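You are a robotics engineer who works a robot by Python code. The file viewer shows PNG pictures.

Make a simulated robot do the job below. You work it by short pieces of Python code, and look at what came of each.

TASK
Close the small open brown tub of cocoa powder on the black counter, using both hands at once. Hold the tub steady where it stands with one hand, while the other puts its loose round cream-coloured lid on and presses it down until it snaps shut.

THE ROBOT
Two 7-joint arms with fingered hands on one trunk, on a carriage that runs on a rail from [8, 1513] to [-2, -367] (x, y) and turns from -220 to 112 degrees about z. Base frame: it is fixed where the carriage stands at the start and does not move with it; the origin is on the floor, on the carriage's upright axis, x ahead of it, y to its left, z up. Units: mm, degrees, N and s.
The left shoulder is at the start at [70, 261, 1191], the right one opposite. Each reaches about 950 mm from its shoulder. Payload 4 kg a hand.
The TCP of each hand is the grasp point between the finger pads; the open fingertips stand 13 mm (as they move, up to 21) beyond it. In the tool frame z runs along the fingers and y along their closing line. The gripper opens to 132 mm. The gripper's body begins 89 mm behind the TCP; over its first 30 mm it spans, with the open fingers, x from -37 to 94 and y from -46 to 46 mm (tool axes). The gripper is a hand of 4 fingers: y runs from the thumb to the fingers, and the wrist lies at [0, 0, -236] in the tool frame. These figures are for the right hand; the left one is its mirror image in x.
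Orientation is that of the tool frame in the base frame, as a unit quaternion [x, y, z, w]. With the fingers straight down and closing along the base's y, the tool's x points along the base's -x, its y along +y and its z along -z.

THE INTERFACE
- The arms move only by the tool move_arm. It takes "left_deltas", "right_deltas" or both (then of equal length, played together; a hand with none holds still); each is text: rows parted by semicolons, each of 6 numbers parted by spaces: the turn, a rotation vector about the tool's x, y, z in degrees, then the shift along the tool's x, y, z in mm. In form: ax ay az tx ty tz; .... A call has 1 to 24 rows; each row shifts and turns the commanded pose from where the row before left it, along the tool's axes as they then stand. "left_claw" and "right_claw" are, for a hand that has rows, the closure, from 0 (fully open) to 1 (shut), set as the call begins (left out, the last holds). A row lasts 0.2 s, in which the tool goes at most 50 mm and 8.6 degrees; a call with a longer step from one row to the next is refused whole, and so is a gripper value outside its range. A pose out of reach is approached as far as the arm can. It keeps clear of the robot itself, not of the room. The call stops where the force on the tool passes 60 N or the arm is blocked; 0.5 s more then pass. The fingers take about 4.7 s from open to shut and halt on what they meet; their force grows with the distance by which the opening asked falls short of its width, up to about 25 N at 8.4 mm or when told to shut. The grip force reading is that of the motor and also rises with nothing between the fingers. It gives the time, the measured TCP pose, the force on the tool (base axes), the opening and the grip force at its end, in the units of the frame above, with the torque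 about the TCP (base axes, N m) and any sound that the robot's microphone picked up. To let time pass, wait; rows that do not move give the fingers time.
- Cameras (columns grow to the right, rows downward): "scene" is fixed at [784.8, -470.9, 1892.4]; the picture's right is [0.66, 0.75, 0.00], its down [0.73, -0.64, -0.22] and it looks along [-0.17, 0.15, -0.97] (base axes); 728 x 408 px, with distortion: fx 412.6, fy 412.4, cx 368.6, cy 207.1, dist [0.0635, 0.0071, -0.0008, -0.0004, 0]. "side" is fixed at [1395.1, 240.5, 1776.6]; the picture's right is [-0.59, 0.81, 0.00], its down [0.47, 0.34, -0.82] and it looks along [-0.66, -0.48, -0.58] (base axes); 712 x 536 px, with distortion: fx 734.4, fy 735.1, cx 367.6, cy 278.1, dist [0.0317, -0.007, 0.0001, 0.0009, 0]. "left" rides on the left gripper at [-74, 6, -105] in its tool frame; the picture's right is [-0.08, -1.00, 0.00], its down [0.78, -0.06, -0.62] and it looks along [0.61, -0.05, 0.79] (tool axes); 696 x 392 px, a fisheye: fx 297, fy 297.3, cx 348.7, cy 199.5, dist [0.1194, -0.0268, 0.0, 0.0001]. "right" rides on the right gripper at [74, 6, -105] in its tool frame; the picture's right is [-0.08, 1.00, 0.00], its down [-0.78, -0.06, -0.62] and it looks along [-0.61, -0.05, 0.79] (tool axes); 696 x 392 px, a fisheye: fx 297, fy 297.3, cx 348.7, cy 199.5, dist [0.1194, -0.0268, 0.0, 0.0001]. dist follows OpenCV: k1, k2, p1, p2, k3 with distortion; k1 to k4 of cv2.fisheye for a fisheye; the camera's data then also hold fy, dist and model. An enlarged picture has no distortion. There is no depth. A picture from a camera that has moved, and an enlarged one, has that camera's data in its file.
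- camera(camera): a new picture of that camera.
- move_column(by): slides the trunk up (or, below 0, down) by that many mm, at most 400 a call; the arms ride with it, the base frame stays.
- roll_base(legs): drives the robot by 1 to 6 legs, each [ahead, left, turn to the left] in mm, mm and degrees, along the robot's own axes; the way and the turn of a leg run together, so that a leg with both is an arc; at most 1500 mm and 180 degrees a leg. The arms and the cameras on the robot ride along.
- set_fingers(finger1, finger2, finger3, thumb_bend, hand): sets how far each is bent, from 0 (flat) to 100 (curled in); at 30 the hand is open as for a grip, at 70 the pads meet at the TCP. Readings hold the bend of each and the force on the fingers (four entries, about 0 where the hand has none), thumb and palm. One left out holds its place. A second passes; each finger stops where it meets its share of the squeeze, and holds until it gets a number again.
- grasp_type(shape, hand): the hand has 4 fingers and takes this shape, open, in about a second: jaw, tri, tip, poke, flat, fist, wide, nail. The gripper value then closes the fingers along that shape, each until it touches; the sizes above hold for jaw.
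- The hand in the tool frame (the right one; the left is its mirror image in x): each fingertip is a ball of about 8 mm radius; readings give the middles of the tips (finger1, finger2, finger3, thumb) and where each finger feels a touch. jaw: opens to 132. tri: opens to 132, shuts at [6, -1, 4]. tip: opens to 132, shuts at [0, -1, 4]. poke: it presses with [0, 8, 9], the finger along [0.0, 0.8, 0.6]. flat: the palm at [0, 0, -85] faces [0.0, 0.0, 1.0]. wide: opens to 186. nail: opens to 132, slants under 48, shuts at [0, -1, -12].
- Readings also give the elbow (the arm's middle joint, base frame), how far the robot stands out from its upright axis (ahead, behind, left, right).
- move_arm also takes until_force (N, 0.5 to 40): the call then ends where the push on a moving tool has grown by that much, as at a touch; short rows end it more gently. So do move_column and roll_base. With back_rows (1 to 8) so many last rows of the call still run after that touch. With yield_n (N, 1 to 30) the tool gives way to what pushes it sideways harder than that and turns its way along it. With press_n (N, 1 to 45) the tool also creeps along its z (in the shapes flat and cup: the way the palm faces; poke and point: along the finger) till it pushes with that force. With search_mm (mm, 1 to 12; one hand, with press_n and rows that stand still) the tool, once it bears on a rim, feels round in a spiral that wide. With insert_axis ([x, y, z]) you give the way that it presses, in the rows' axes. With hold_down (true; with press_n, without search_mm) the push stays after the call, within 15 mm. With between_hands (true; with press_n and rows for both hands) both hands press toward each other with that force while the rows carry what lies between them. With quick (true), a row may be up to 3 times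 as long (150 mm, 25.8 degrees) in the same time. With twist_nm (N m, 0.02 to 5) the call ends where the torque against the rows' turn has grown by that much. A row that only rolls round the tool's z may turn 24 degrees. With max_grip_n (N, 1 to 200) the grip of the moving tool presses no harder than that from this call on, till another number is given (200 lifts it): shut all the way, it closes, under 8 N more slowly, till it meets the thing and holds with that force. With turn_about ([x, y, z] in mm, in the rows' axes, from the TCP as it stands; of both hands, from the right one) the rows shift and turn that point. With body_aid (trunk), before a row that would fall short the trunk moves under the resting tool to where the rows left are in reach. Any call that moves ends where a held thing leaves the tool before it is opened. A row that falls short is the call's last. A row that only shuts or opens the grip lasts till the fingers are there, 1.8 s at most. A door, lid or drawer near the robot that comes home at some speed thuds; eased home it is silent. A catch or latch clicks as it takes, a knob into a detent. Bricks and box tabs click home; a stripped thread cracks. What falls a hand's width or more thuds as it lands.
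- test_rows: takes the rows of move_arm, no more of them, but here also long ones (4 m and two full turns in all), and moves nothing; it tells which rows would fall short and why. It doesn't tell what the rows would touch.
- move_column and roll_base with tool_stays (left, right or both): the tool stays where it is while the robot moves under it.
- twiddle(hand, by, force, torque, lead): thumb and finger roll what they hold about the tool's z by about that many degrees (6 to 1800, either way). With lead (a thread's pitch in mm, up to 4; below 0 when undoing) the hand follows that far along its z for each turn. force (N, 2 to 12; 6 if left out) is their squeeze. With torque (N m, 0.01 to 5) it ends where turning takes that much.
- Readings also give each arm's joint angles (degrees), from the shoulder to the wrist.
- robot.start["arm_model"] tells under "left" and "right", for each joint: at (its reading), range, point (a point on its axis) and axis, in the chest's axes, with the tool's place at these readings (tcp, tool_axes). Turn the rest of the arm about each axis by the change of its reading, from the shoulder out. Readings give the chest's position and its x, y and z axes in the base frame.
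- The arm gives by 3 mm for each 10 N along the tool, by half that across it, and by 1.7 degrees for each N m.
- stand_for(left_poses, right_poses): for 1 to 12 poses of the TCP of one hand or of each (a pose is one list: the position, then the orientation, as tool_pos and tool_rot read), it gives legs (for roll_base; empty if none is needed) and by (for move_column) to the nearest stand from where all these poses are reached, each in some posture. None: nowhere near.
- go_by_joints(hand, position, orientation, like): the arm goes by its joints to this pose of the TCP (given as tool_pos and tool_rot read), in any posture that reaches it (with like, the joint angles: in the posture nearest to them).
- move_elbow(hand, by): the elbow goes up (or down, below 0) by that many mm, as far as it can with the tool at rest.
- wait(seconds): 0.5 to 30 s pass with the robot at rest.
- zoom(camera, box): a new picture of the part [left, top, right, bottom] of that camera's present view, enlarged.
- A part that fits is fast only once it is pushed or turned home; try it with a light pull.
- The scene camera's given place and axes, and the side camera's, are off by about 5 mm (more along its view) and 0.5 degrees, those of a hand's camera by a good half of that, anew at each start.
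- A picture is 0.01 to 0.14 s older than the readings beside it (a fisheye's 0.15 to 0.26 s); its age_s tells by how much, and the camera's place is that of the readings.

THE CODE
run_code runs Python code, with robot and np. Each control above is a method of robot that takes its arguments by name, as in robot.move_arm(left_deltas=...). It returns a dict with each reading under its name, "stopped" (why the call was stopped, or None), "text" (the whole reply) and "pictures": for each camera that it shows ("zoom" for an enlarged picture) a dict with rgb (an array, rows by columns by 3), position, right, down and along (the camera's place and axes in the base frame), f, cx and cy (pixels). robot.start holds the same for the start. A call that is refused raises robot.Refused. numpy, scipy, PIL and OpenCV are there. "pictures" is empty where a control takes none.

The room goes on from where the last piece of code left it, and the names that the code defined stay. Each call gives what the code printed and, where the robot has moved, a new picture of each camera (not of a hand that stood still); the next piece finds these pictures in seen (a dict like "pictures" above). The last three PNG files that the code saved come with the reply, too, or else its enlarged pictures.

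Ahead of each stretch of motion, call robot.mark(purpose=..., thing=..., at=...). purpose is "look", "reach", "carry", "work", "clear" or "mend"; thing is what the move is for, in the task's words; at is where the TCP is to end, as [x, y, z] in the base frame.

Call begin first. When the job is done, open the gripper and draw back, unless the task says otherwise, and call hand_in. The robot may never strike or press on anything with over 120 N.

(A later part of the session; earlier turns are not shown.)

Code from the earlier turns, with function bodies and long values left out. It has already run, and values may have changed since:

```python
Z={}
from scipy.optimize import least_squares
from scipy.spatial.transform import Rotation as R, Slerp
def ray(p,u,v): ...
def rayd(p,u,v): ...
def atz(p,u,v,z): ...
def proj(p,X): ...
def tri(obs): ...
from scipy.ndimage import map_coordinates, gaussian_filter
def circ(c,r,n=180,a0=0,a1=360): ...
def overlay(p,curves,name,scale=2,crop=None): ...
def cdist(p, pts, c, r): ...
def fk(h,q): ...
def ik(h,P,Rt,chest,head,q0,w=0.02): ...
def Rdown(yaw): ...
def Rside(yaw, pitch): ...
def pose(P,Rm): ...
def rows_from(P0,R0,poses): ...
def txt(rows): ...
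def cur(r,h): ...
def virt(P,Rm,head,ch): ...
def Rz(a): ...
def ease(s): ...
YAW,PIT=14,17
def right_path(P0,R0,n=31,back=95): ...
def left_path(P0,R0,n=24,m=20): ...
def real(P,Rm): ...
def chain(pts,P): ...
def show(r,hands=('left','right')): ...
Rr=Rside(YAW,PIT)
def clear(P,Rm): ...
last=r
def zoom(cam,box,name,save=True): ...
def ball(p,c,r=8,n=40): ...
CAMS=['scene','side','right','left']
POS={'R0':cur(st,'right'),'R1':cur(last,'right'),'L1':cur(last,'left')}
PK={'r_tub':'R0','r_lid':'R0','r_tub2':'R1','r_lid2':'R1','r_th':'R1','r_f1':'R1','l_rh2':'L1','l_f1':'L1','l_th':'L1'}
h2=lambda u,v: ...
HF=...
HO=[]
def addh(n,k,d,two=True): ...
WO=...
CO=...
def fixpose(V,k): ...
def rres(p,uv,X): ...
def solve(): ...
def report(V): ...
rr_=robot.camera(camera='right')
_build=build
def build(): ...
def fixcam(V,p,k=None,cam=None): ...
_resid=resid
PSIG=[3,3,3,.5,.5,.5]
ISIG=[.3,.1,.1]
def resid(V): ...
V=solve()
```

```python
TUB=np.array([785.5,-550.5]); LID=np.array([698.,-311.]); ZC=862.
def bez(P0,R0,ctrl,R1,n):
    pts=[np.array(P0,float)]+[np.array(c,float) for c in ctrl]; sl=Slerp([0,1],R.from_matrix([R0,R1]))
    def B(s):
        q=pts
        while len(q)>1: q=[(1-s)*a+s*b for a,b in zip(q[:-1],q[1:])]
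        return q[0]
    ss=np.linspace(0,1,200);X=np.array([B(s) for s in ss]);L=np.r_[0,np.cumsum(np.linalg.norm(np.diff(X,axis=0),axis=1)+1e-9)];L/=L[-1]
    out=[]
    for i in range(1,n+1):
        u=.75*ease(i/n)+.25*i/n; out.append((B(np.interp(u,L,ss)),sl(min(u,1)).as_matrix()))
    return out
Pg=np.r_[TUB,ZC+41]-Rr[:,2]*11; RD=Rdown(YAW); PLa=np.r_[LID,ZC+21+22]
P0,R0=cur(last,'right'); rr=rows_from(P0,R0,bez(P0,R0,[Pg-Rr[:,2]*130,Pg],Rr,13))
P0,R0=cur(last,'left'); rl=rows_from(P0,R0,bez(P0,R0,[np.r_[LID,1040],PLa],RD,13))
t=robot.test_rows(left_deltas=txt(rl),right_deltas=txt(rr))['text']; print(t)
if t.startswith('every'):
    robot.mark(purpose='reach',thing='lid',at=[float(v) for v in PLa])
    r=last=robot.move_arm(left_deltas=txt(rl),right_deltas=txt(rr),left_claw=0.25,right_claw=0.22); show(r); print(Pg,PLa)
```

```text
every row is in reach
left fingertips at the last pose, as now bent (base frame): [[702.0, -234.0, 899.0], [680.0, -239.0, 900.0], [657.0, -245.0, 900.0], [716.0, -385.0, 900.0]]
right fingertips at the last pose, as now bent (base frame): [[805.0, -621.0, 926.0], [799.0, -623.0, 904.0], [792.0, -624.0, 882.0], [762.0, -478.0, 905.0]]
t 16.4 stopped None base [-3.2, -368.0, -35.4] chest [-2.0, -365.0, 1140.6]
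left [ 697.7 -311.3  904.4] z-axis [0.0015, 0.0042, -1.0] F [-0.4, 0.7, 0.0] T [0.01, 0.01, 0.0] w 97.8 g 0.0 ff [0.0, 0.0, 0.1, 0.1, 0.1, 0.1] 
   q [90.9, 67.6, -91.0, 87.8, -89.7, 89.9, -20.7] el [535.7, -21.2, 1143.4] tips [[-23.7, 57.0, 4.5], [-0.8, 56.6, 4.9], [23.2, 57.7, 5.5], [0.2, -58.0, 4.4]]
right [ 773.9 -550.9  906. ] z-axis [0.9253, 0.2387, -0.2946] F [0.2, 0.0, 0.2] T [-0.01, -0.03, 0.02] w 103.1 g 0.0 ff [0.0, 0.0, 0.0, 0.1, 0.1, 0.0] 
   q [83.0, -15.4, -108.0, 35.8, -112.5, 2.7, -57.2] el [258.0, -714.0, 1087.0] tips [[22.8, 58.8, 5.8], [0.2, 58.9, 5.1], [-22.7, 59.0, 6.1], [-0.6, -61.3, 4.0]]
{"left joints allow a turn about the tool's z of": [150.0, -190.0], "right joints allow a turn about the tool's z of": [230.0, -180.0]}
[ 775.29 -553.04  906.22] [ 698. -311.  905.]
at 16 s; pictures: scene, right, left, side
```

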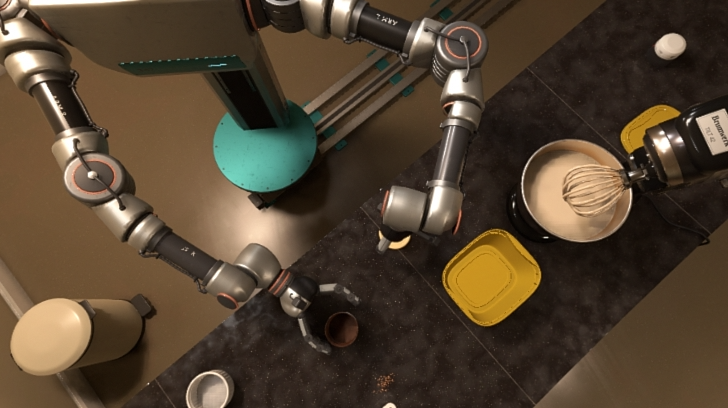

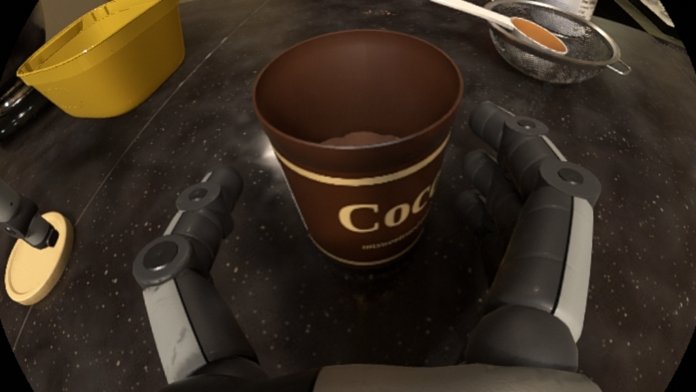

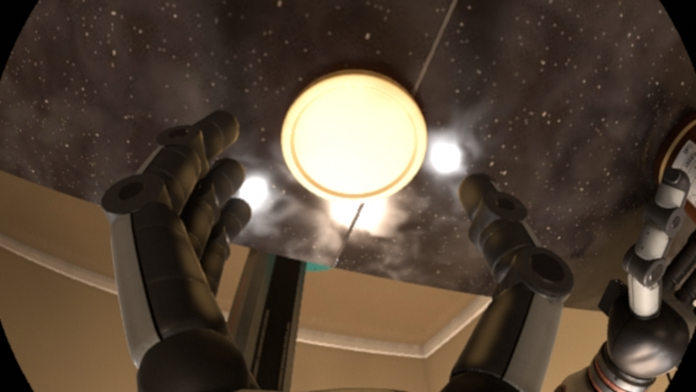

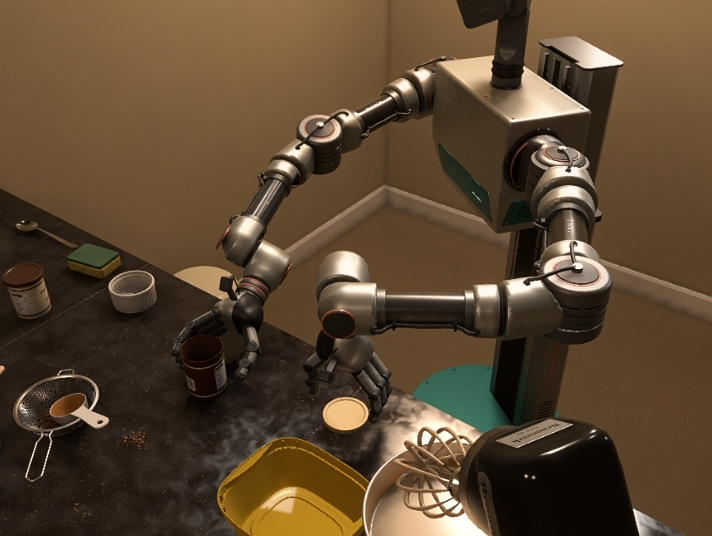

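```python
MOUNT={}
for h,n,k in (('left','l_th','L1'),('right','r_th','R1')):
    c=fixcam(V,Z[n],k);P,Rm=fixpose(V,k);MOUNT[h]=(Rm.T@(c['position']-P),Rm.T@np.stack([c['right'],c['down'],c['along']],1));print(h,MOUNT[h][0])
def handcam(p,r,h=None):
    h=h or p['cam'];P,Rm=cur(r,h);A=Rm@MOUNT[h][1];q=dict(p);q.update(position=P+Rm@MOUNT[h][0],right=A[:,0],down=A[:,1],along=A[:,2]);return q
pl=handcam(zoom('left',[200,30,510,260],'l_lid3',False),last); overlay(pl,[circ([*LID,870],39.1),circ([*LID,862],39.1)]+[ball(pl,t,8.3) for t in cur(last,'left')[0]+np.array(last['left_fingertips'])@cur(last,'left')[1].T],'o1',scale=2)
pr=handcam(zoom('right',[200,10,520,290],'r_tub3',False),last); overlay(pr,[circ([*TUB,953.5],36),circ([*TUB,862],36)]+[ball(pr,t,8.3) for t in cur(last,'right')[0]+np.array(last['right_fingertips'])@cur(last,'right')[1].T],'o2',scale=2)
ps=fixcam(V,zoom('scene',[300,280,380,360],'sc_tub3',False)); overlay(ps,[circ([*TUB,953.5],36)]+[ball(ps,t,8.3) for t in cur(last,'right')[0]+np.array(last['right_fingertips'])@cur(last,'right')[1].T],'o3',scale=2)
```

```text
left [ -76.08    7.36 -103.26]
right [  73.46    3.68 -105.91]
at 16 s; pictures: o1.png, o2.png, o3.png
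```

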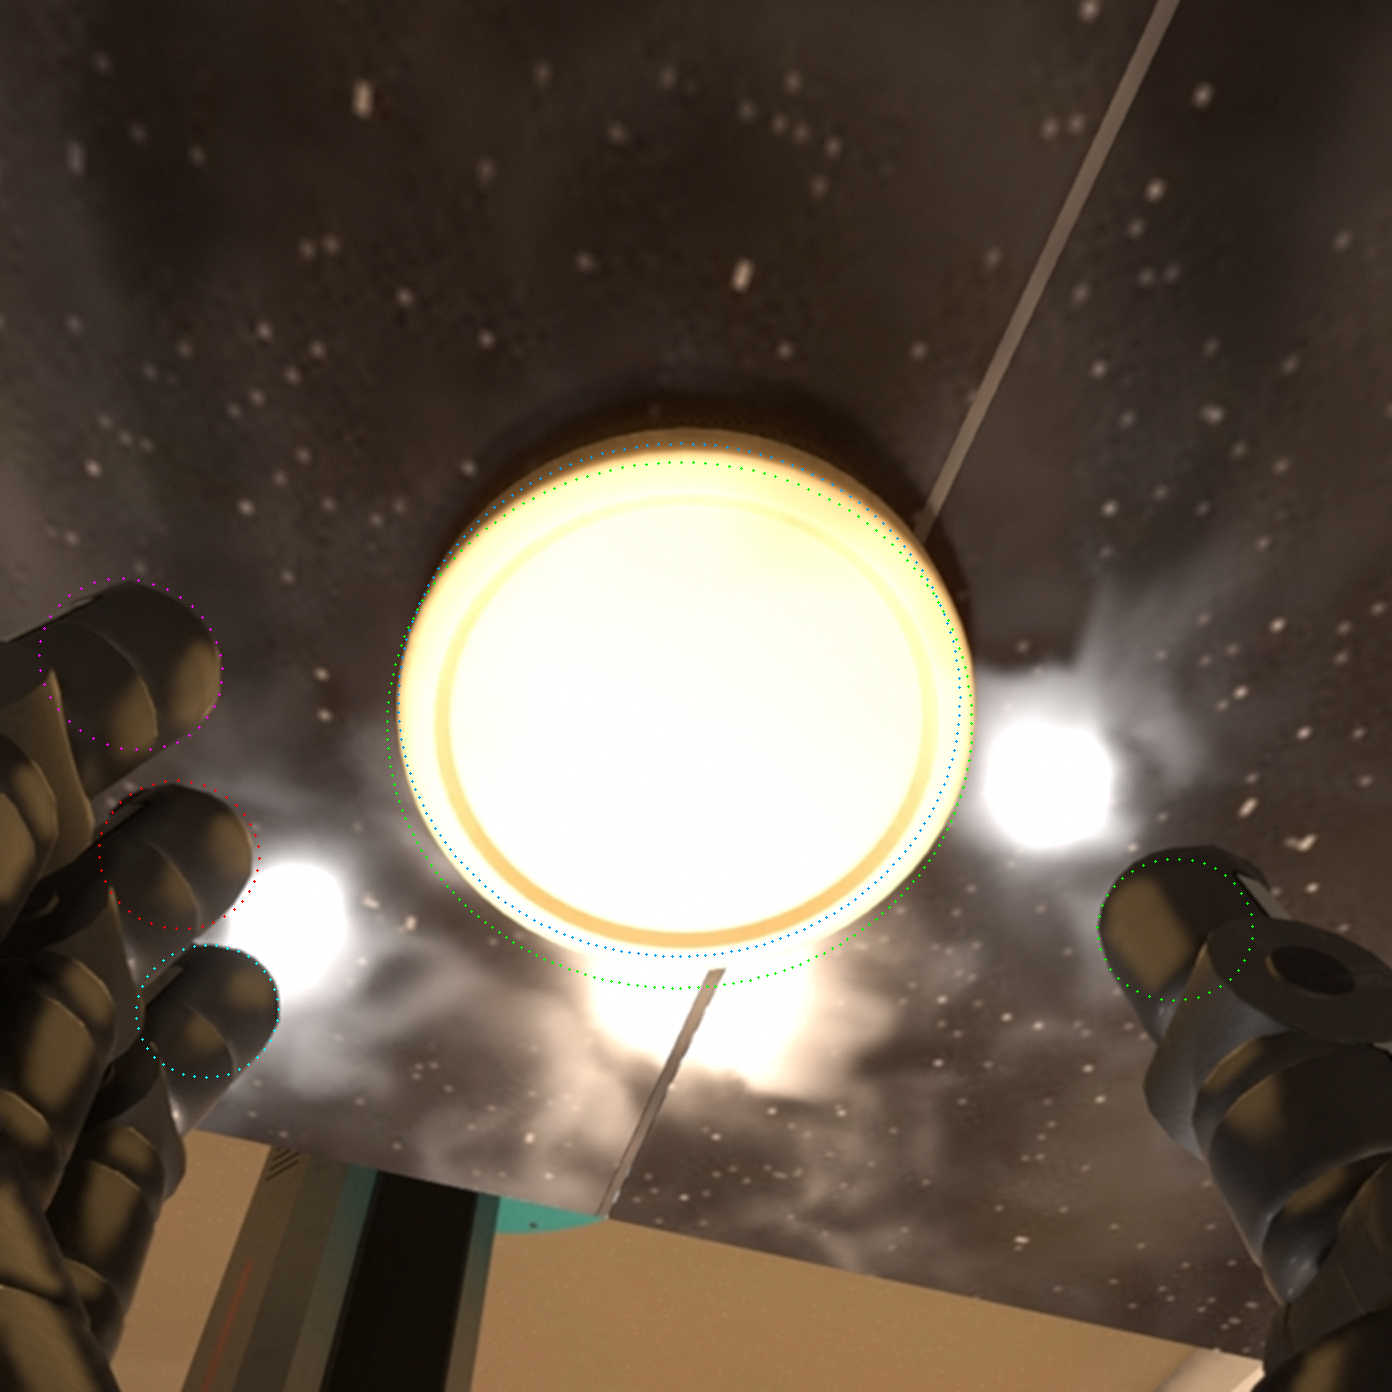

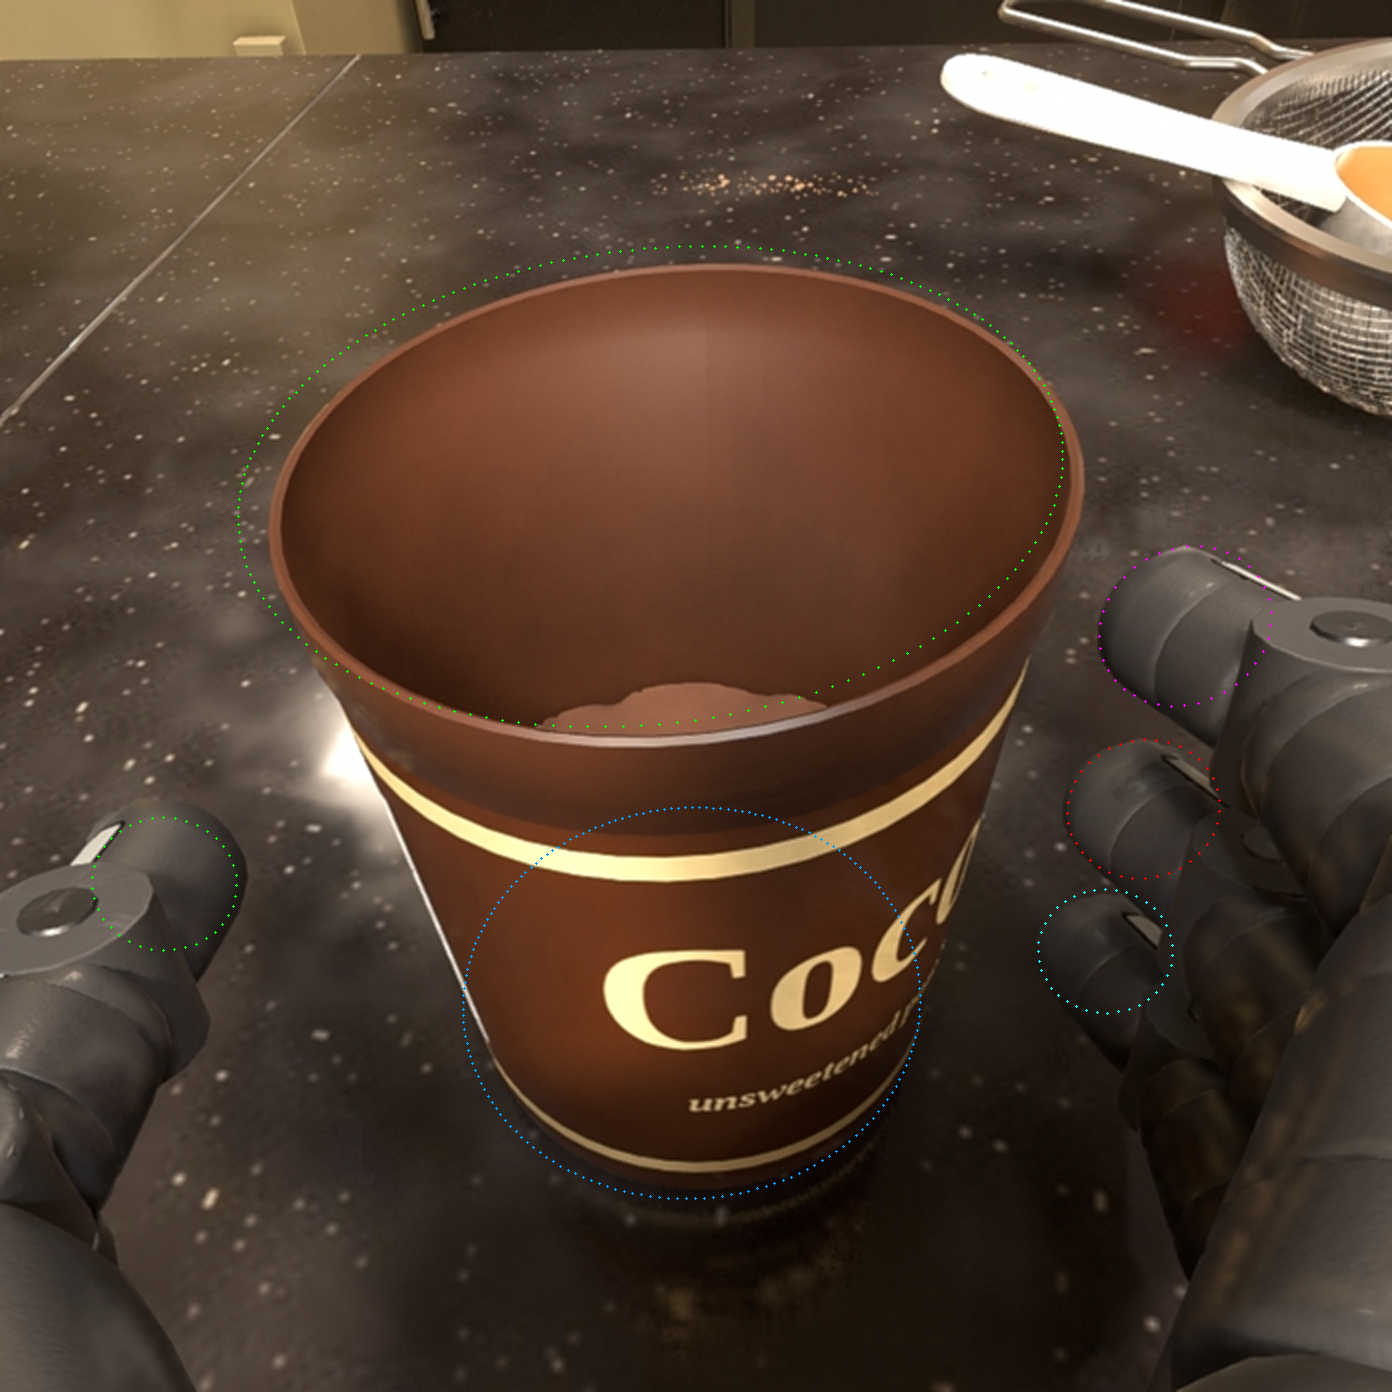

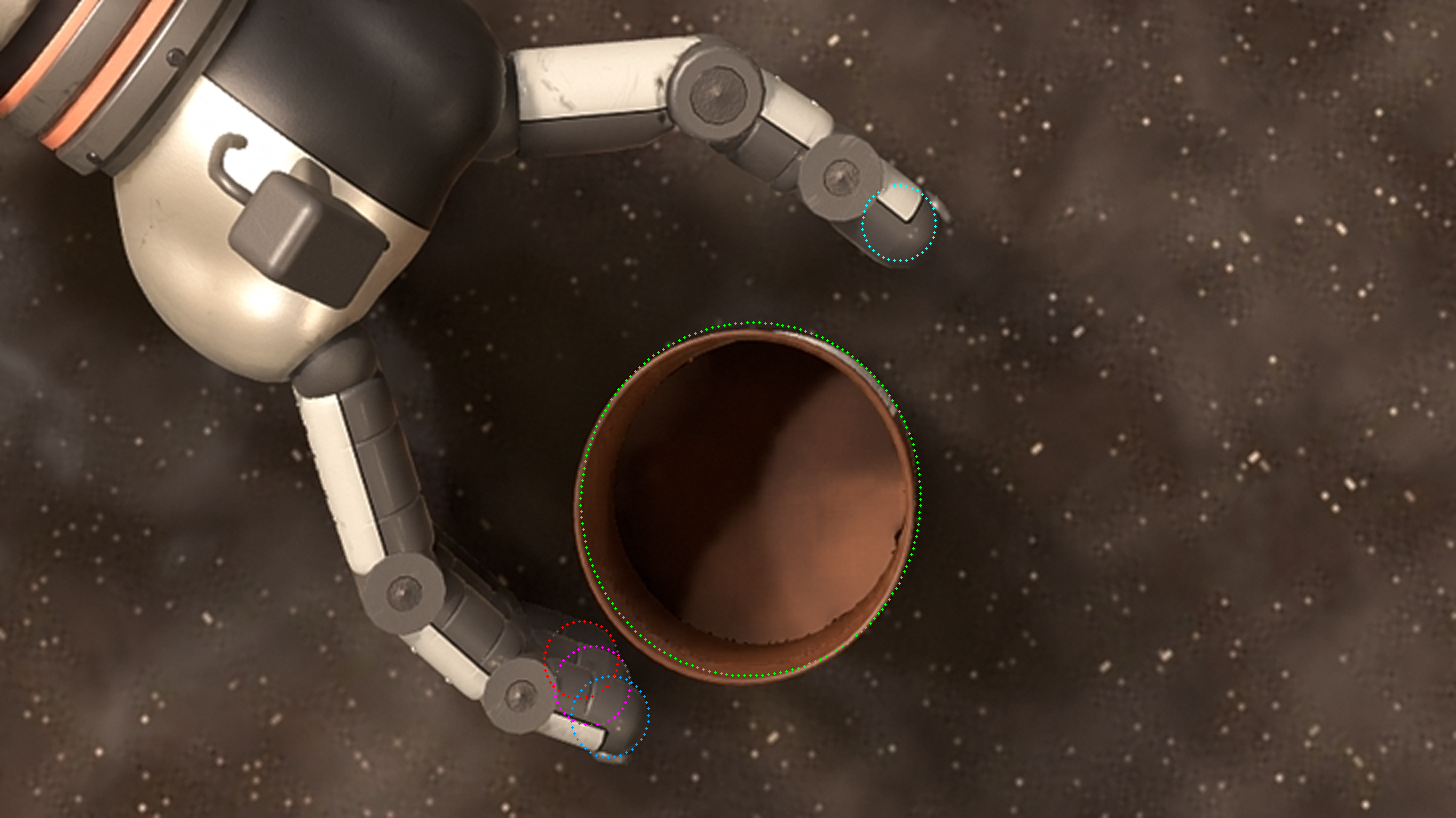

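```python
def fitc(p,pts,r,x0,bot=None,hh=7.7):
    def f(x):
        o=[np.linalg.norm(atz(p,u,v,x[2])[:2]-x[:2])-r for u,v in pts]
        if bot: o+=[np.linalg.norm(atz(p,u,v,x[2]-hh)[:2]-x[:2])-r for u,v in bot]
        return o
    s=least_squares(f,x0,diff_step=1e-6); return s.x,s.fun
ct,e=fitc(pr,[h2(*a) for a in [(269,528),(1084,472),(722,263),(640,747)]],36.0,[785,-552,953.]); print(ct,e)
cl,e=fitc(pl,[h2(*a) for a in [(397,712),(974,712),(520,924),(850,919),(716,968)]],39.1,[698,-311,870.],bot=[h2(688,428)]); print(cl,e)
print(fitc(ps,[h2(*a) for a in [(574,507),(916,507),(748,328),(742,685)]],36.0,[785,-552,953.]))
P,Rm=cur(last,'right'); print('tub axis in right tool',Rm.T@(np.r_[ct[:2],ZC+41]-P))
P,Rm=cur(last,'left'); print('lid in left tool',Rm.T@(cl-P))
```

```text
[ 785.59 -552.7   951.76] [-0.07 -0.07  0.06  0.08]
[ 699.16 -311.4   866.59] [-0.11  0.13  0.11 -0.27  0.13  0.01]
(array([ 785.9 , -551.74,  961.14]), array([-0.06, -0.06,  0.06,  0.06]))
tub axis in right tool [ 0.39  4.66 11.27]
lid in left tool [-1.3  -0.59 37.81]
at 16 s; pictures: none, as the robot has not moved
```

```python
TUB=np.array([785.6,-552.6])
P0,R0=cur(last,'right'); fw=np.r_[R0[:2,2],0];fw/=np.linalg.norm(fw); dR=fw*8+R0[:,1]*5.0
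fr=[.25,.65,.9,1]+[1]*11
rr=rows_from(P0,R0,[(P0+dR*f,R0) for f in fr]); PRh=P0+dR
P0,R0=cur(last,'left'); dL=R0[:,0]*-2.0
dz=np.cumsum([4,5,5,5,4.5,3,1.5]+[0.9]*8)
sl=Slerp([0,1],R.from_matrix([R0,RD]))
rl=rows_from(P0,R0,[(P0+dL*f-[0,0,d],sl(f*.8).as_matrix()) for f,d in zip(fr,dz)])
robot.mark(purpose='reach',thing='lid',at=[float(v) for v in P0+dL-[0,0,30]])
r=last=robot.move_arm(left_deltas=txt(rl),right_deltas=txt(rr),left_claw=0.32,right_claw=0.36,until_force=2); show(r); print(r['text'][:300])
```

```text
t 19.2 stopped stopped in row 12 (left hand): the force on the tool changed by as much as was asked; the commanded pose now lies on the row's line, as far along as the tool got base [-3.2, -368.0, -35.4] chest [-1.8, -364.9, 1140.6]
left [ 701.  -311.3  873.8] z-axis [-0.0057, -0.0027, -1.0] F [-0.1, 0.3, -0.6] T [0.0, -0.02, 0.01] w 89.9 g 0.1 ff [0.1, 0.1, 0.0, 0.0, 0.0, 0.0] 
   q [87.7, 67.1, -91.6, 86.7, -90.4, 86.3, -21.0] el [540.4, -23.5, 1133.8] tips [[-22.7, 52.8, 6.0], [0.5, 53.3, 6.4], [23.4, 52.4, 5.0], [-0.1, -54.6, 3.8]]
right [ 784.9 -554.7  904.9] z-axis [0.9255, 0.2357, -0.2965] F [-0.3, 0.8, -0.1] T [0.03, 0.0, -0.04] w 83.6 g 0.1 ff [0.0, 0.0, 0.1, 0.0, 0.1, 0.0] 
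   q [89.7, -22.9, -131.9, 29.6, -109.3, -4.2, -33.6] el [273.0, -674.7, 1119.2] tips [[22.7, 50.2, 5.0], [0.3, 49.8, 5.3], [-23.5, 49.9, 5.3], [0.4, -51.1, 4.4]]
{"left joints allow a turn about the tool's z of": [150.0, -190.0], "right joints allow a turn about the tool's z of": [210.0, -180.0], 'stopped in row 12 (left hand)': "the force on the tool changed by as much as was asked; the commanded pose now lies on the row's line, as far along as the tool got"}
clock: 19.2
left_tool_pos: [701.0, -311.3, 873.8]
left_tool_rot: [-0.123, 0.992, -0.001, -0.003]
left_wrist_force: [-0.1, 0.3, -0.6]
left_wrist_torque: [0.0, -0.02, 0.01]
left_width: 89.9
left_gripper_force: 0.1
left_shape: jaw
left_bend: [43.0, 43.0, 43.0, 43.0]
left_finger forces: [0.1, 0.1, 0.0,
at 19 s; pictures: scene, right, left, side
```

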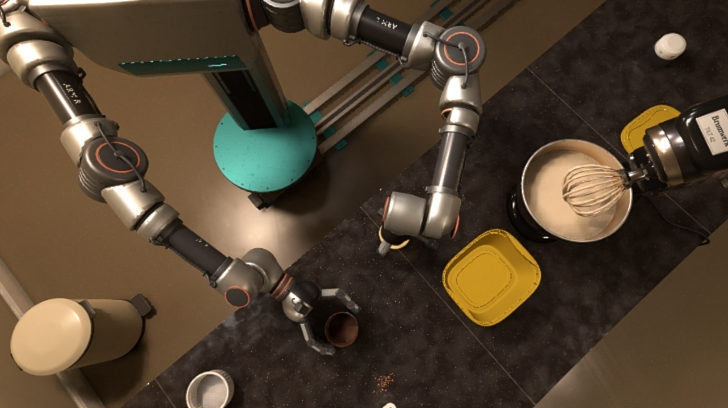

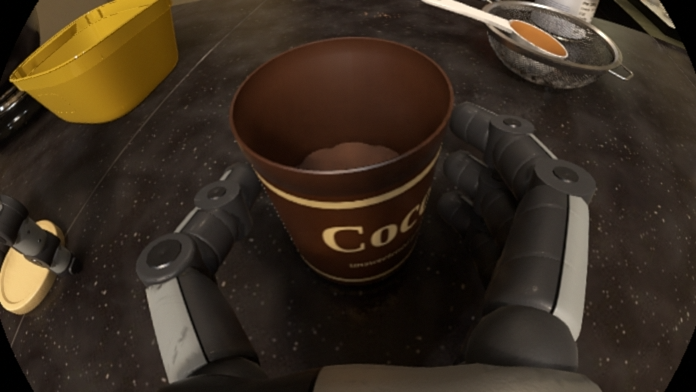

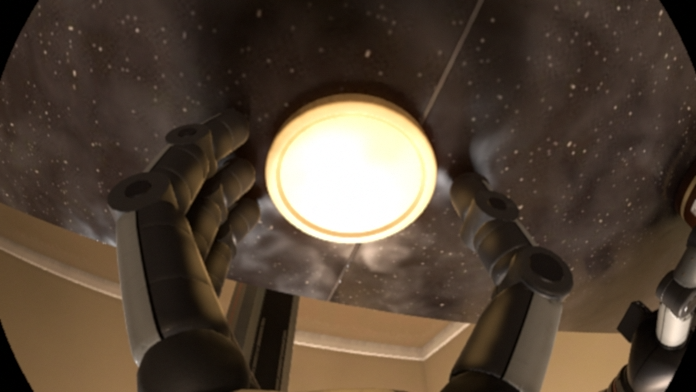

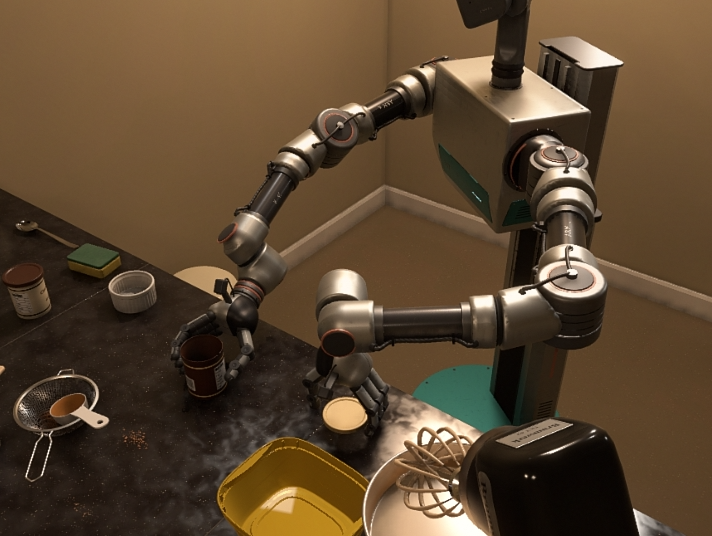

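```python
def tipsof(r,h): P,Rm=cur(r,h); return P+np.array(r[h+'_fingertips'])@Rm.T
pl=handcam(zoom('left',[200,50,510,280],'l_lid4',False),last); P,Rm=cur(last,'left'); overlay(pl,[circ([*P[:2],P[2]-5.6],39.1),circ([*P[:2],P[2]-13.4],39.1)],'o1',scale=2)
zoom('side',[300,369,392,461],'si_lid4'); zoom('scene',[300,280,380,360],'sc_tub4')
```

```text
at 19 s; pictures: o1.png, si_lid4.png, sc_tub4.png
```

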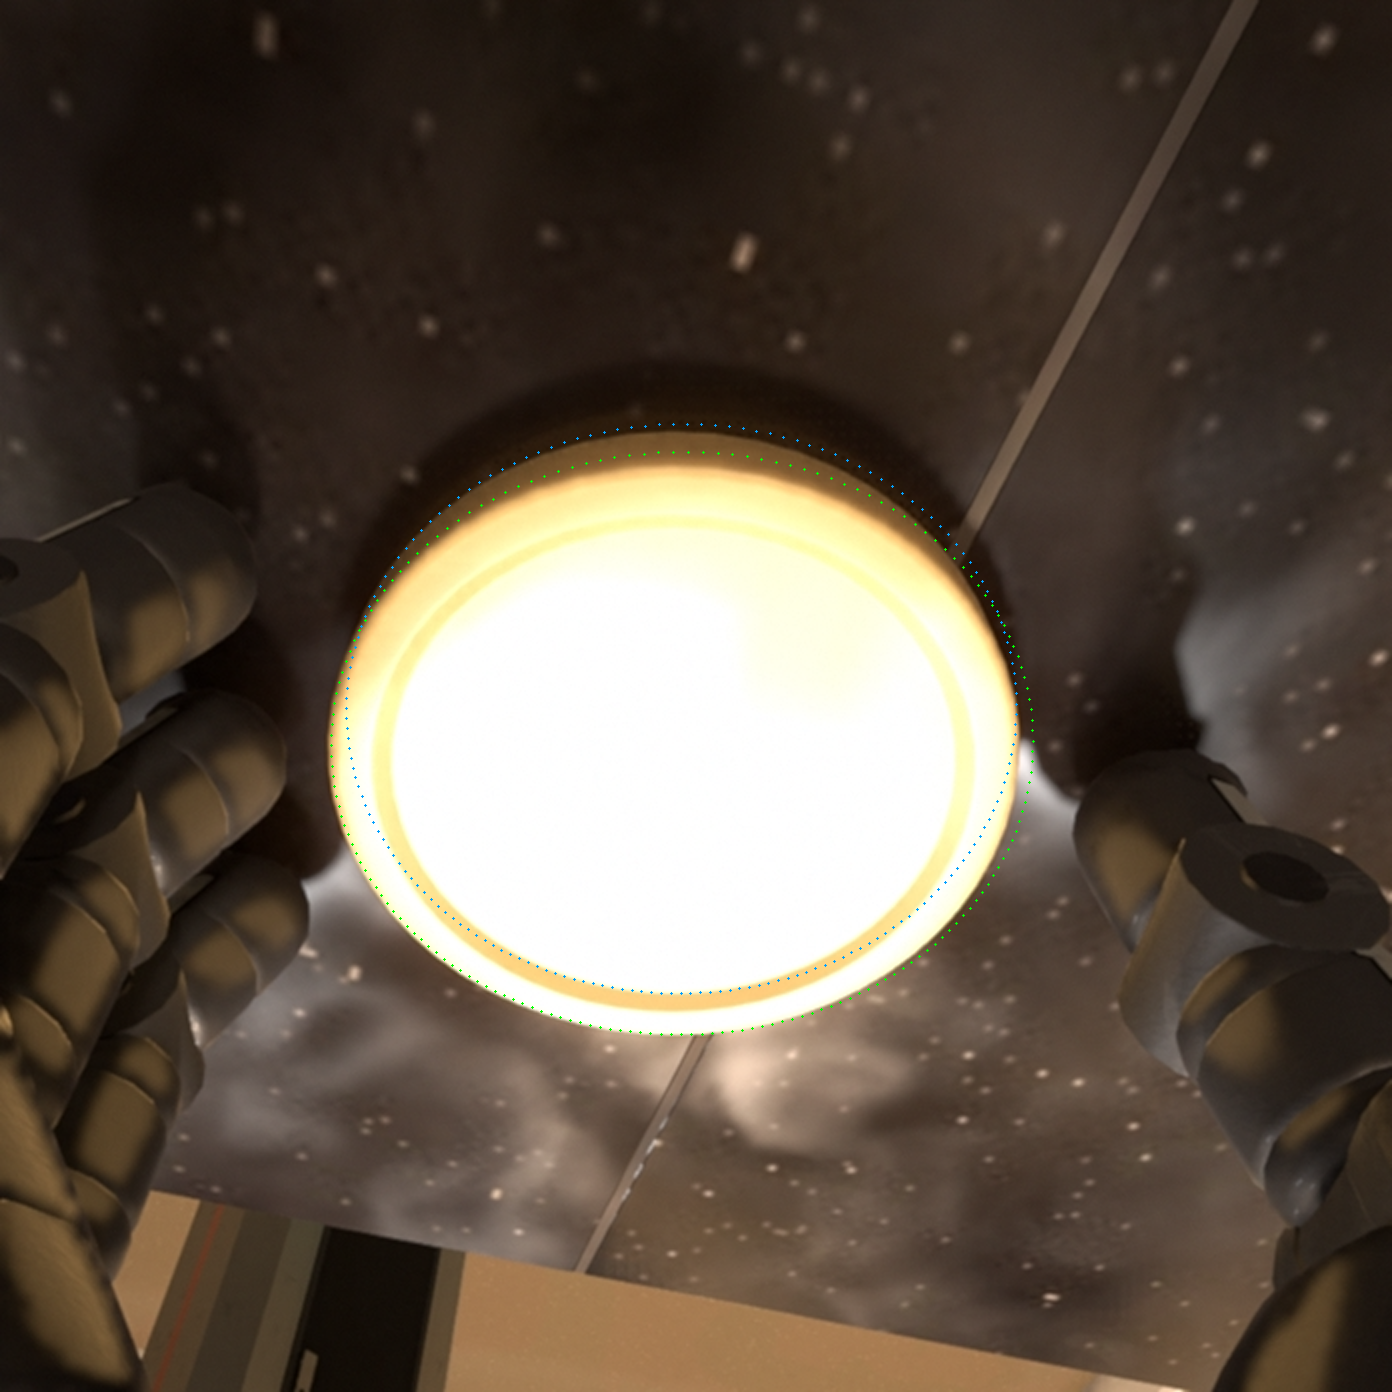

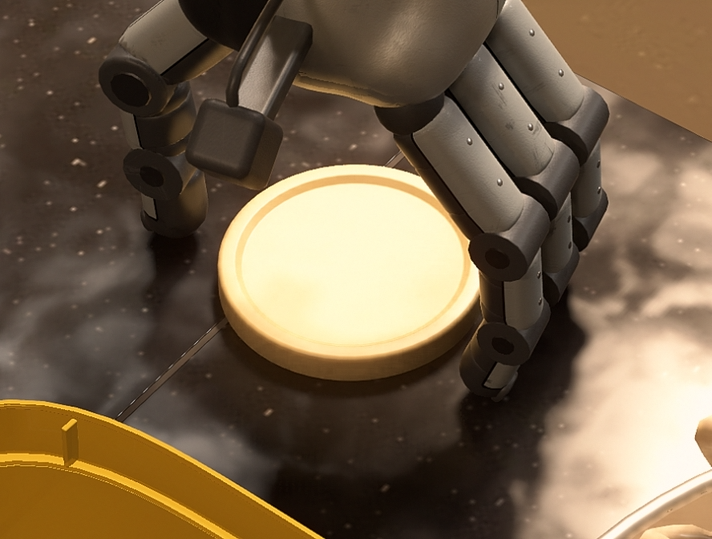

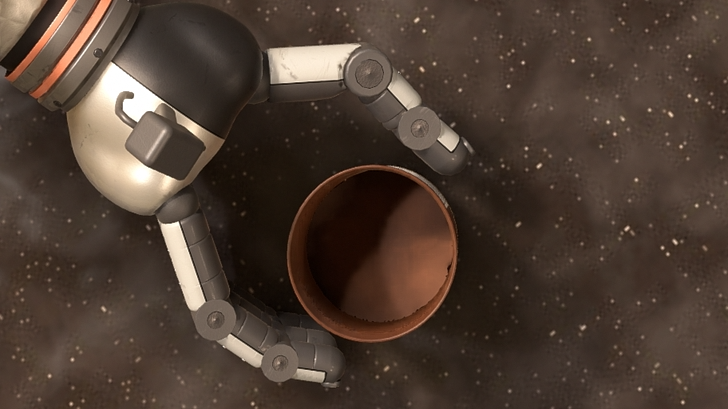

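```python
robot.mark(purpose='reach',thing='tub of cocoa powder',at=[float(v) for v in cur(last,'right')[0]])
z6='0 0 0 0 0 0'
r=last=robot.move_arm(left_deltas='; '.join(['0 0 0 0 0.3 0.6','0 0 0 0 0 0.5',z6,z6]),right_deltas='; '.join([z6]*4),right_claw=1,max_grip_n=12); show(r)
```

```text
t 21.8 stopped None base [-3.2, -368.0, -35.4] chest [-1.8, -364.9, 1140.6]
left [ 700.7 -311.6  874.2] z-axis [-0.006, -0.0007, -1.0] F [0.6, -1.2, 0.9] T [0.08, 0.04, -0.02] w 89.0 g 0.0 ff [0.0, 0.1, 1.3, 0.0, 0.0, 0.0] 
   q [87.7, 67.1, -91.7, 86.6, -90.5, 86.3, -21.0] el [537.7, -21.8, 1133.9] tips [[-23.0, 53.4, 5.2], [0.4, 53.2, 4.5], [23.4, 52.4, 5.0], [-0.2, -53.8, 4.1]]
right [ 785.  -554.6  904.7] z-axis [0.9255, 0.2357, -0.2965] F [0.5, 0.2, -0.4] T [-0.02, 0.0, 0.01] w 62.5 g 12.0 ff [3.6, 4.2, 3.8, 0.1, 11.7, 0.0] 
   q [89.7, -22.9, -131.9, 29.6, -109.3, -4.2, -33.6] el [273.0, -674.7, 1119.2] tips [[22.8, 37.5, 4.8], [0.1, 38.0, 5.5], [-23.6, 38.0, 5.6], [0.0, -42.8, 3.8]]
{'left_mean force': [0.04, 0.03, 1.42], 'left_touch': [None, None, [20.5, 56.0, 13.7], None], 'right_mean force': [-0.11, -0.15, 0.01], 'right_touch': [[22.6, 32.4, 3.1], [-0.1, 32.6, 4.7], [-22.6, 32.1, 5.4], [0.5, -37.0, 3.2]], "left joints allow a turn about the tool's z of": [150.0, -190.0], "right joints allow a turn about the tool's z of": [210.0, -180.0]}
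at 22 s; pictures: scene, right, side
```

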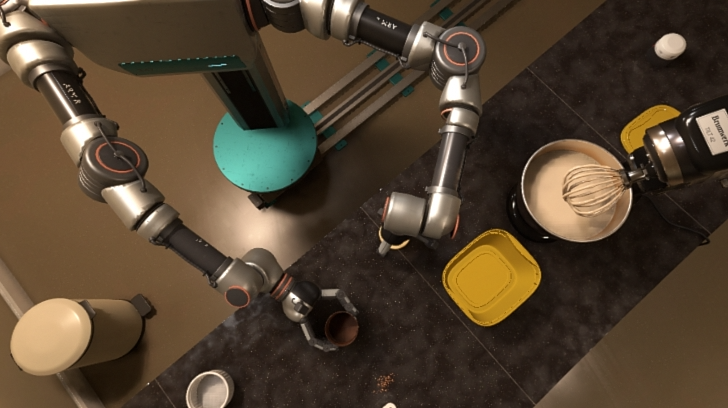

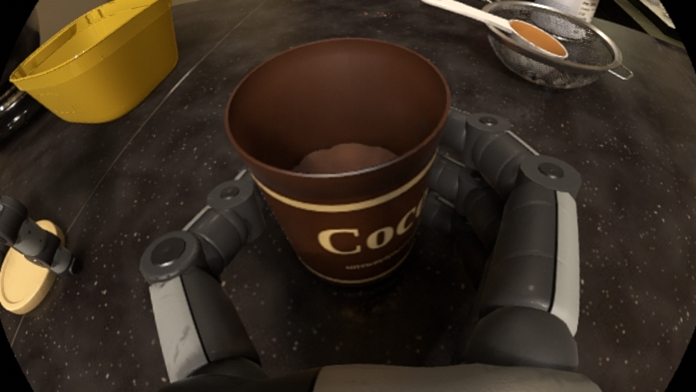

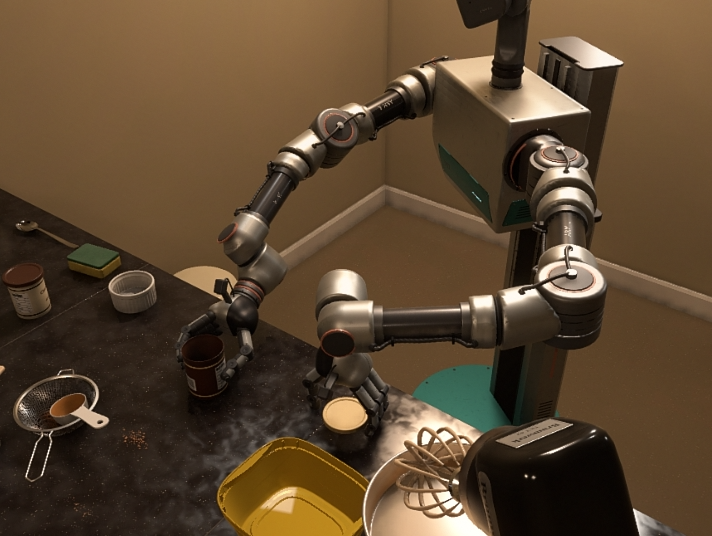

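```python
robot.mark(purpose='reach',thing='lid',at=[float(v) for v in cur(last,'left')[0]])
r=last=robot.move_arm(left_deltas='; '.join(['0 0 0 0 0 0.5',z6,z6,z6]),left_claw=1,max_grip_n=10,press_n=3); show(r)
zoom('side',[300,369,392,461],'si_lid5'); zoom('left',[200,50,510,280],'l_lid5'); zoom('right',[0,190,110,320],'r_lid5')
```

```text
t 24.6 stopped None base [-3.2, -368.0, -35.4] chest [-2.0, -365.0, 1140.6]
left [ 700.5 -311.5  874.6] z-axis [-0.0057, -0.0027, -1.0] F [0.3, -0.9, 2.6] T [0.07, 0.01, -0.03] w 69.3 g 10.1 ff [4.6, 3.5, 4.4, 0.0, 10.4, 0.0] 
   q [87.7, 67.2, -91.6, 86.7, -90.4, 86.3, -21.0] el [541.2, -23.7, 1132.6] tips [[-22.9, 37.5, 5.6], [0.1, 44.4, 5.7], [23.0, 38.9, 5.2], [0.9, -48.3, 3.3]]
right [ 784.8 -554.7  904.9] z-axis [0.9252, 0.2372, -0.2963] F [0.4, 0.3, 0.0] T [0.02, 0.02, 0.01] w 62.5 g 11.5 ff [3.4, 4.1, 3.9, 0.1, 11.7, 0.0] 
   q [89.7, -22.9, -131.9, 29.6, -109.3, -4.2, -33.6] el [273.0, -674.7, 1119.2] tips [[22.8, 37.5, 4.8], [0.1, 38.0, 5.5], [-23.6, 38.0, 5.6], [0.0, -42.8, 3.8]]
{'left_mean force': [-0.15, -0.2, 3.08], 'left_touch': [[-21.0, 32.0, 7.5], [0.5, 38.6, 6.6], [20.7, 33.7, 5.6], [0.2, -42.0, 5.0]], 'right_mean force': [0.23, -0.18, -0.17], 'right_touch': [[21.8, 31.5, 3.2], [0.3, 32.0, 6.4], [-23.0, 32.5, 4.2], [-0.4, -35.4, 3.0]], "left joints allow a turn about the tool's z of": [150.0, -190.0]}
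at 25 s; pictures: scene, left, side, si_lid5.png, l_lid5.png, r_lid5.png
```

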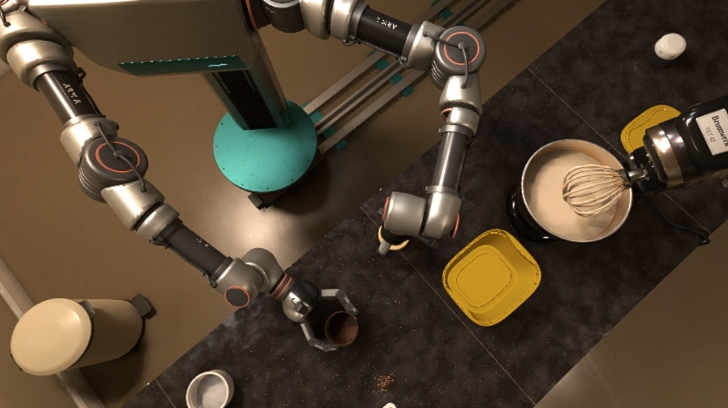

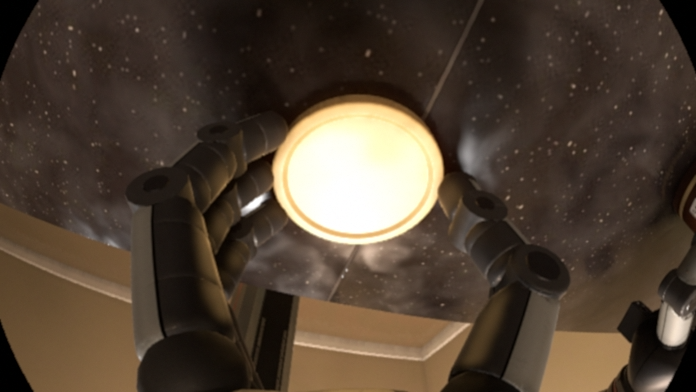

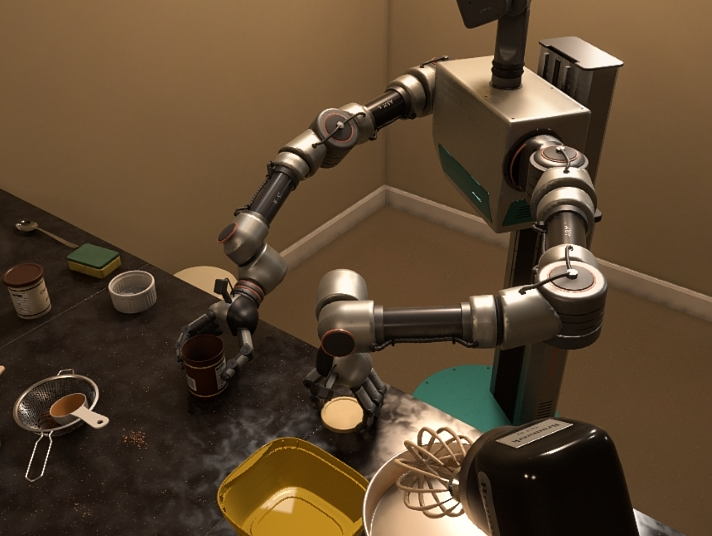

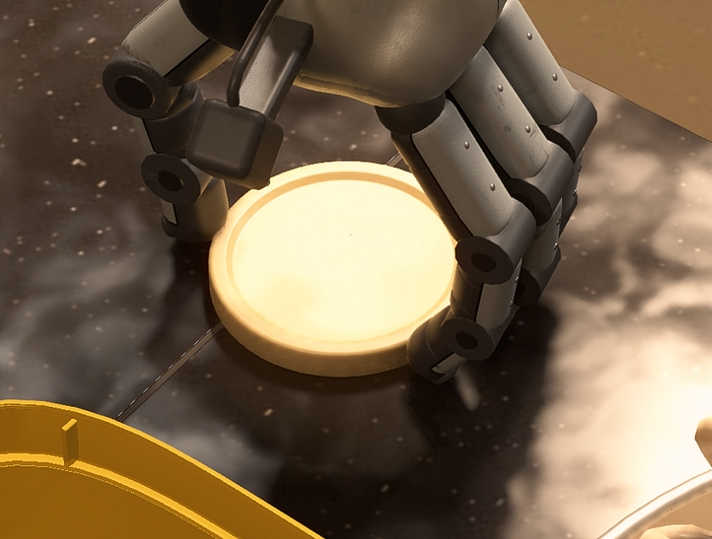

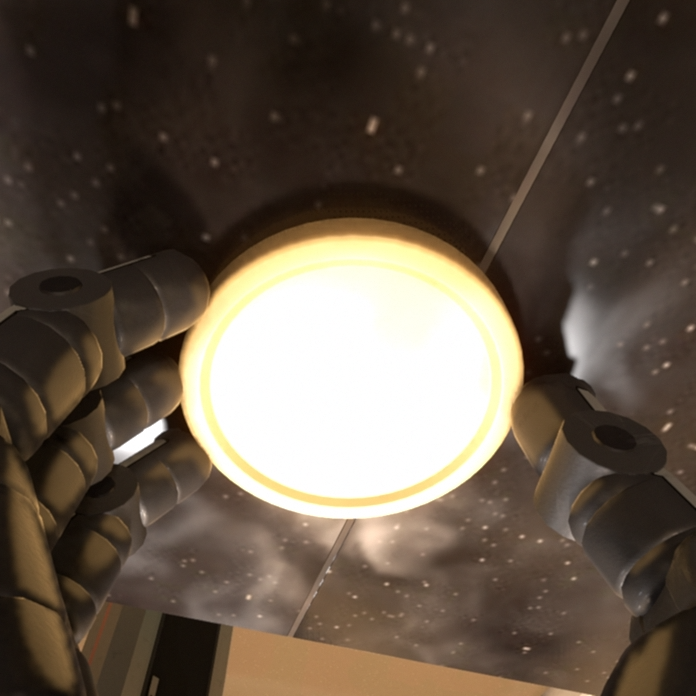

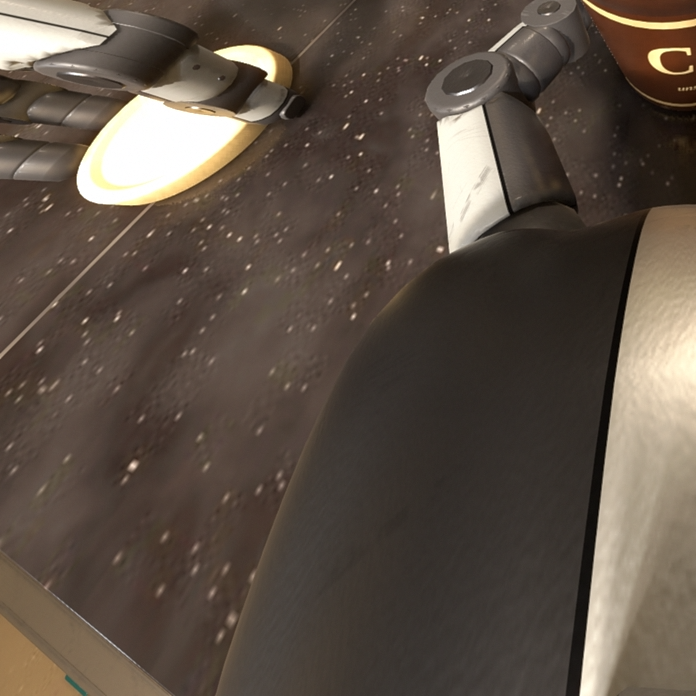

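```python
def edgefit(p,c,r,angs,w=6,sign=0,free_z=False,sig=1.0):
    g=gaussian_filter(p['rgb'].astype(float),(sig,sig,0)); c=np.array(c,float)
    for it in range(3):
        a=np.radians(angs); nrm=np.stack([np.cos(a),np.sin(a),0*a],1); U=proj(p,c+r*nrm); T=proj(p,c+r*np.stack([np.cos(a+.01),np.sin(a+.01),0*a],1))-U
        N=np.stack([T[:,1],-T[:,0]],1);N/=np.linalg.norm(N,axis=1)[:,None]; N*=np.sign(((U-proj(p,c))*N).sum(1))[:,None]
        s=np.arange(-w,w+.01,.25); pts=[]
        ch_=(g[...,0]-g[...,2])/(g.sum(2)+30)
        for u,n in zip(U,N):
            X=u+s[:,None]*n; v=map_coordinates(ch_,[X[:,1],X[:,0]],order=1); pts.append(X[np.argmin(np.gradient(v))])
        f=lambda x:[np.linalg.norm(atz(p,u,v,x[2] if free_z else c[2])[:2]-x[:2])-(r if free_z else x[2]) for u,v in pts]
        so=least_squares(f,[c[0],c[1],c[2] if free_z else r],loss='cauchy',f_scale=.2,diff_step=1e-6); c[:2]=so.x[:2]
        if free_z: c[2]=so.x[2]
        w=max(3,w*.6)
    return so.x,np.median(abs(so.fun))
pr=handcam(zoom('right',[200,10,520,290],'r_tub5',False),last); cr,e=edgefit(pr,[785.3,-551.2,951.8],36,np.arange(0,360,5),w=12,free_z=True); print('right',cr,e); overlay(pr,[circ(cr,36)],'o1',scale=1)
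for nm,cam,bx in (('sc_tub','scene',[310,297,375,362]),('si_tub','side',[158,322,250,414])):
    p0=fixcam(V,Z[nm]); p1=fixcam(V,zoom(cam,bx,nm+'5',False))
    a=edgefit(p0,[785.5,-552.5,952.5],36,np.arange(0,360,5) if cam=='scene' else np.arange(150,320,4)); b=edgefit(p1,[785.3,-551.2,952.5],36,np.arange(0,360,5) if cam=='scene' else np.arange(150,320,4)); print(cam,a,b)
    overlay(p1,[circ([*b[0][:2],952.5],b[0][2])],'o_'+cam,scale=1)
TUB=np.array([785.3,-551.2])
P0,R0=cur(last,'left'); LOFF=np.array([0.3,-2.0,14.0]); PH=np.r_[TUB,952+13]-R0@LOFF
dirn=np.r_[R0[:2,1],0]
carry=bez(P0,R0,[P0+[0,0,130],PH+dirn*190+[0,0,25],PH+dirn*15+[0,0,16],PH],R0,14)
for p_,_ in carry: print(p_)
rl=rows_from(P0,R0,carry); print(robot.test_rows(left_deltas=txt(np.vstack([rl,[0,0,0,0,0,22]])))['text'])
```

```text
right [ 787.76 -551.26  949.91] 0.11602743782919944
scene (array([ 786.84, -552.28,   35.89]), np.float64(0.1075041726339343)) (array([ 785.38, -551.33,   35.88]), np.float64(0.1269052747169681))
side (array([ 785.18, -552.36,   35.08]), np.float64(0.07115737647215781)) (array([ 783.72, -551.39,   35.09]), np.float64(0.0731205591570685))
[ 700.58 -311.62  884.12]
[ 701.13 -312.44  900.12]
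[ 702.89 -315.32  921.28]
[ 707.13 -322.97  945.47]
[ 715.07 -339.21  967.96]
[ 725.83 -364.08  983.14]
[ 737.15 -393.24  990.95]
[ 747.9  -423.52  994.03]
[ 757.66 -453.16  994.29]
[ 766.23 -480.87  992.82]
[ 773.42 -505.51  990.27]
[ 779.1  -525.93  987.01]
[ 783.09 -540.98  983.23]
[ 785.18 -549.15  979.  ]
every row is in reach
left fingertips at the last pose, as now bent (base frame): [[798.0, -508.0, 950.0], [774.0, -506.0, 950.0], [752.0, -517.0, 950.0], [796.0, -596.0, 953.0]]
at 25 s; pictures: scene, side, o1.png, o_scene.png, o_side.png
```

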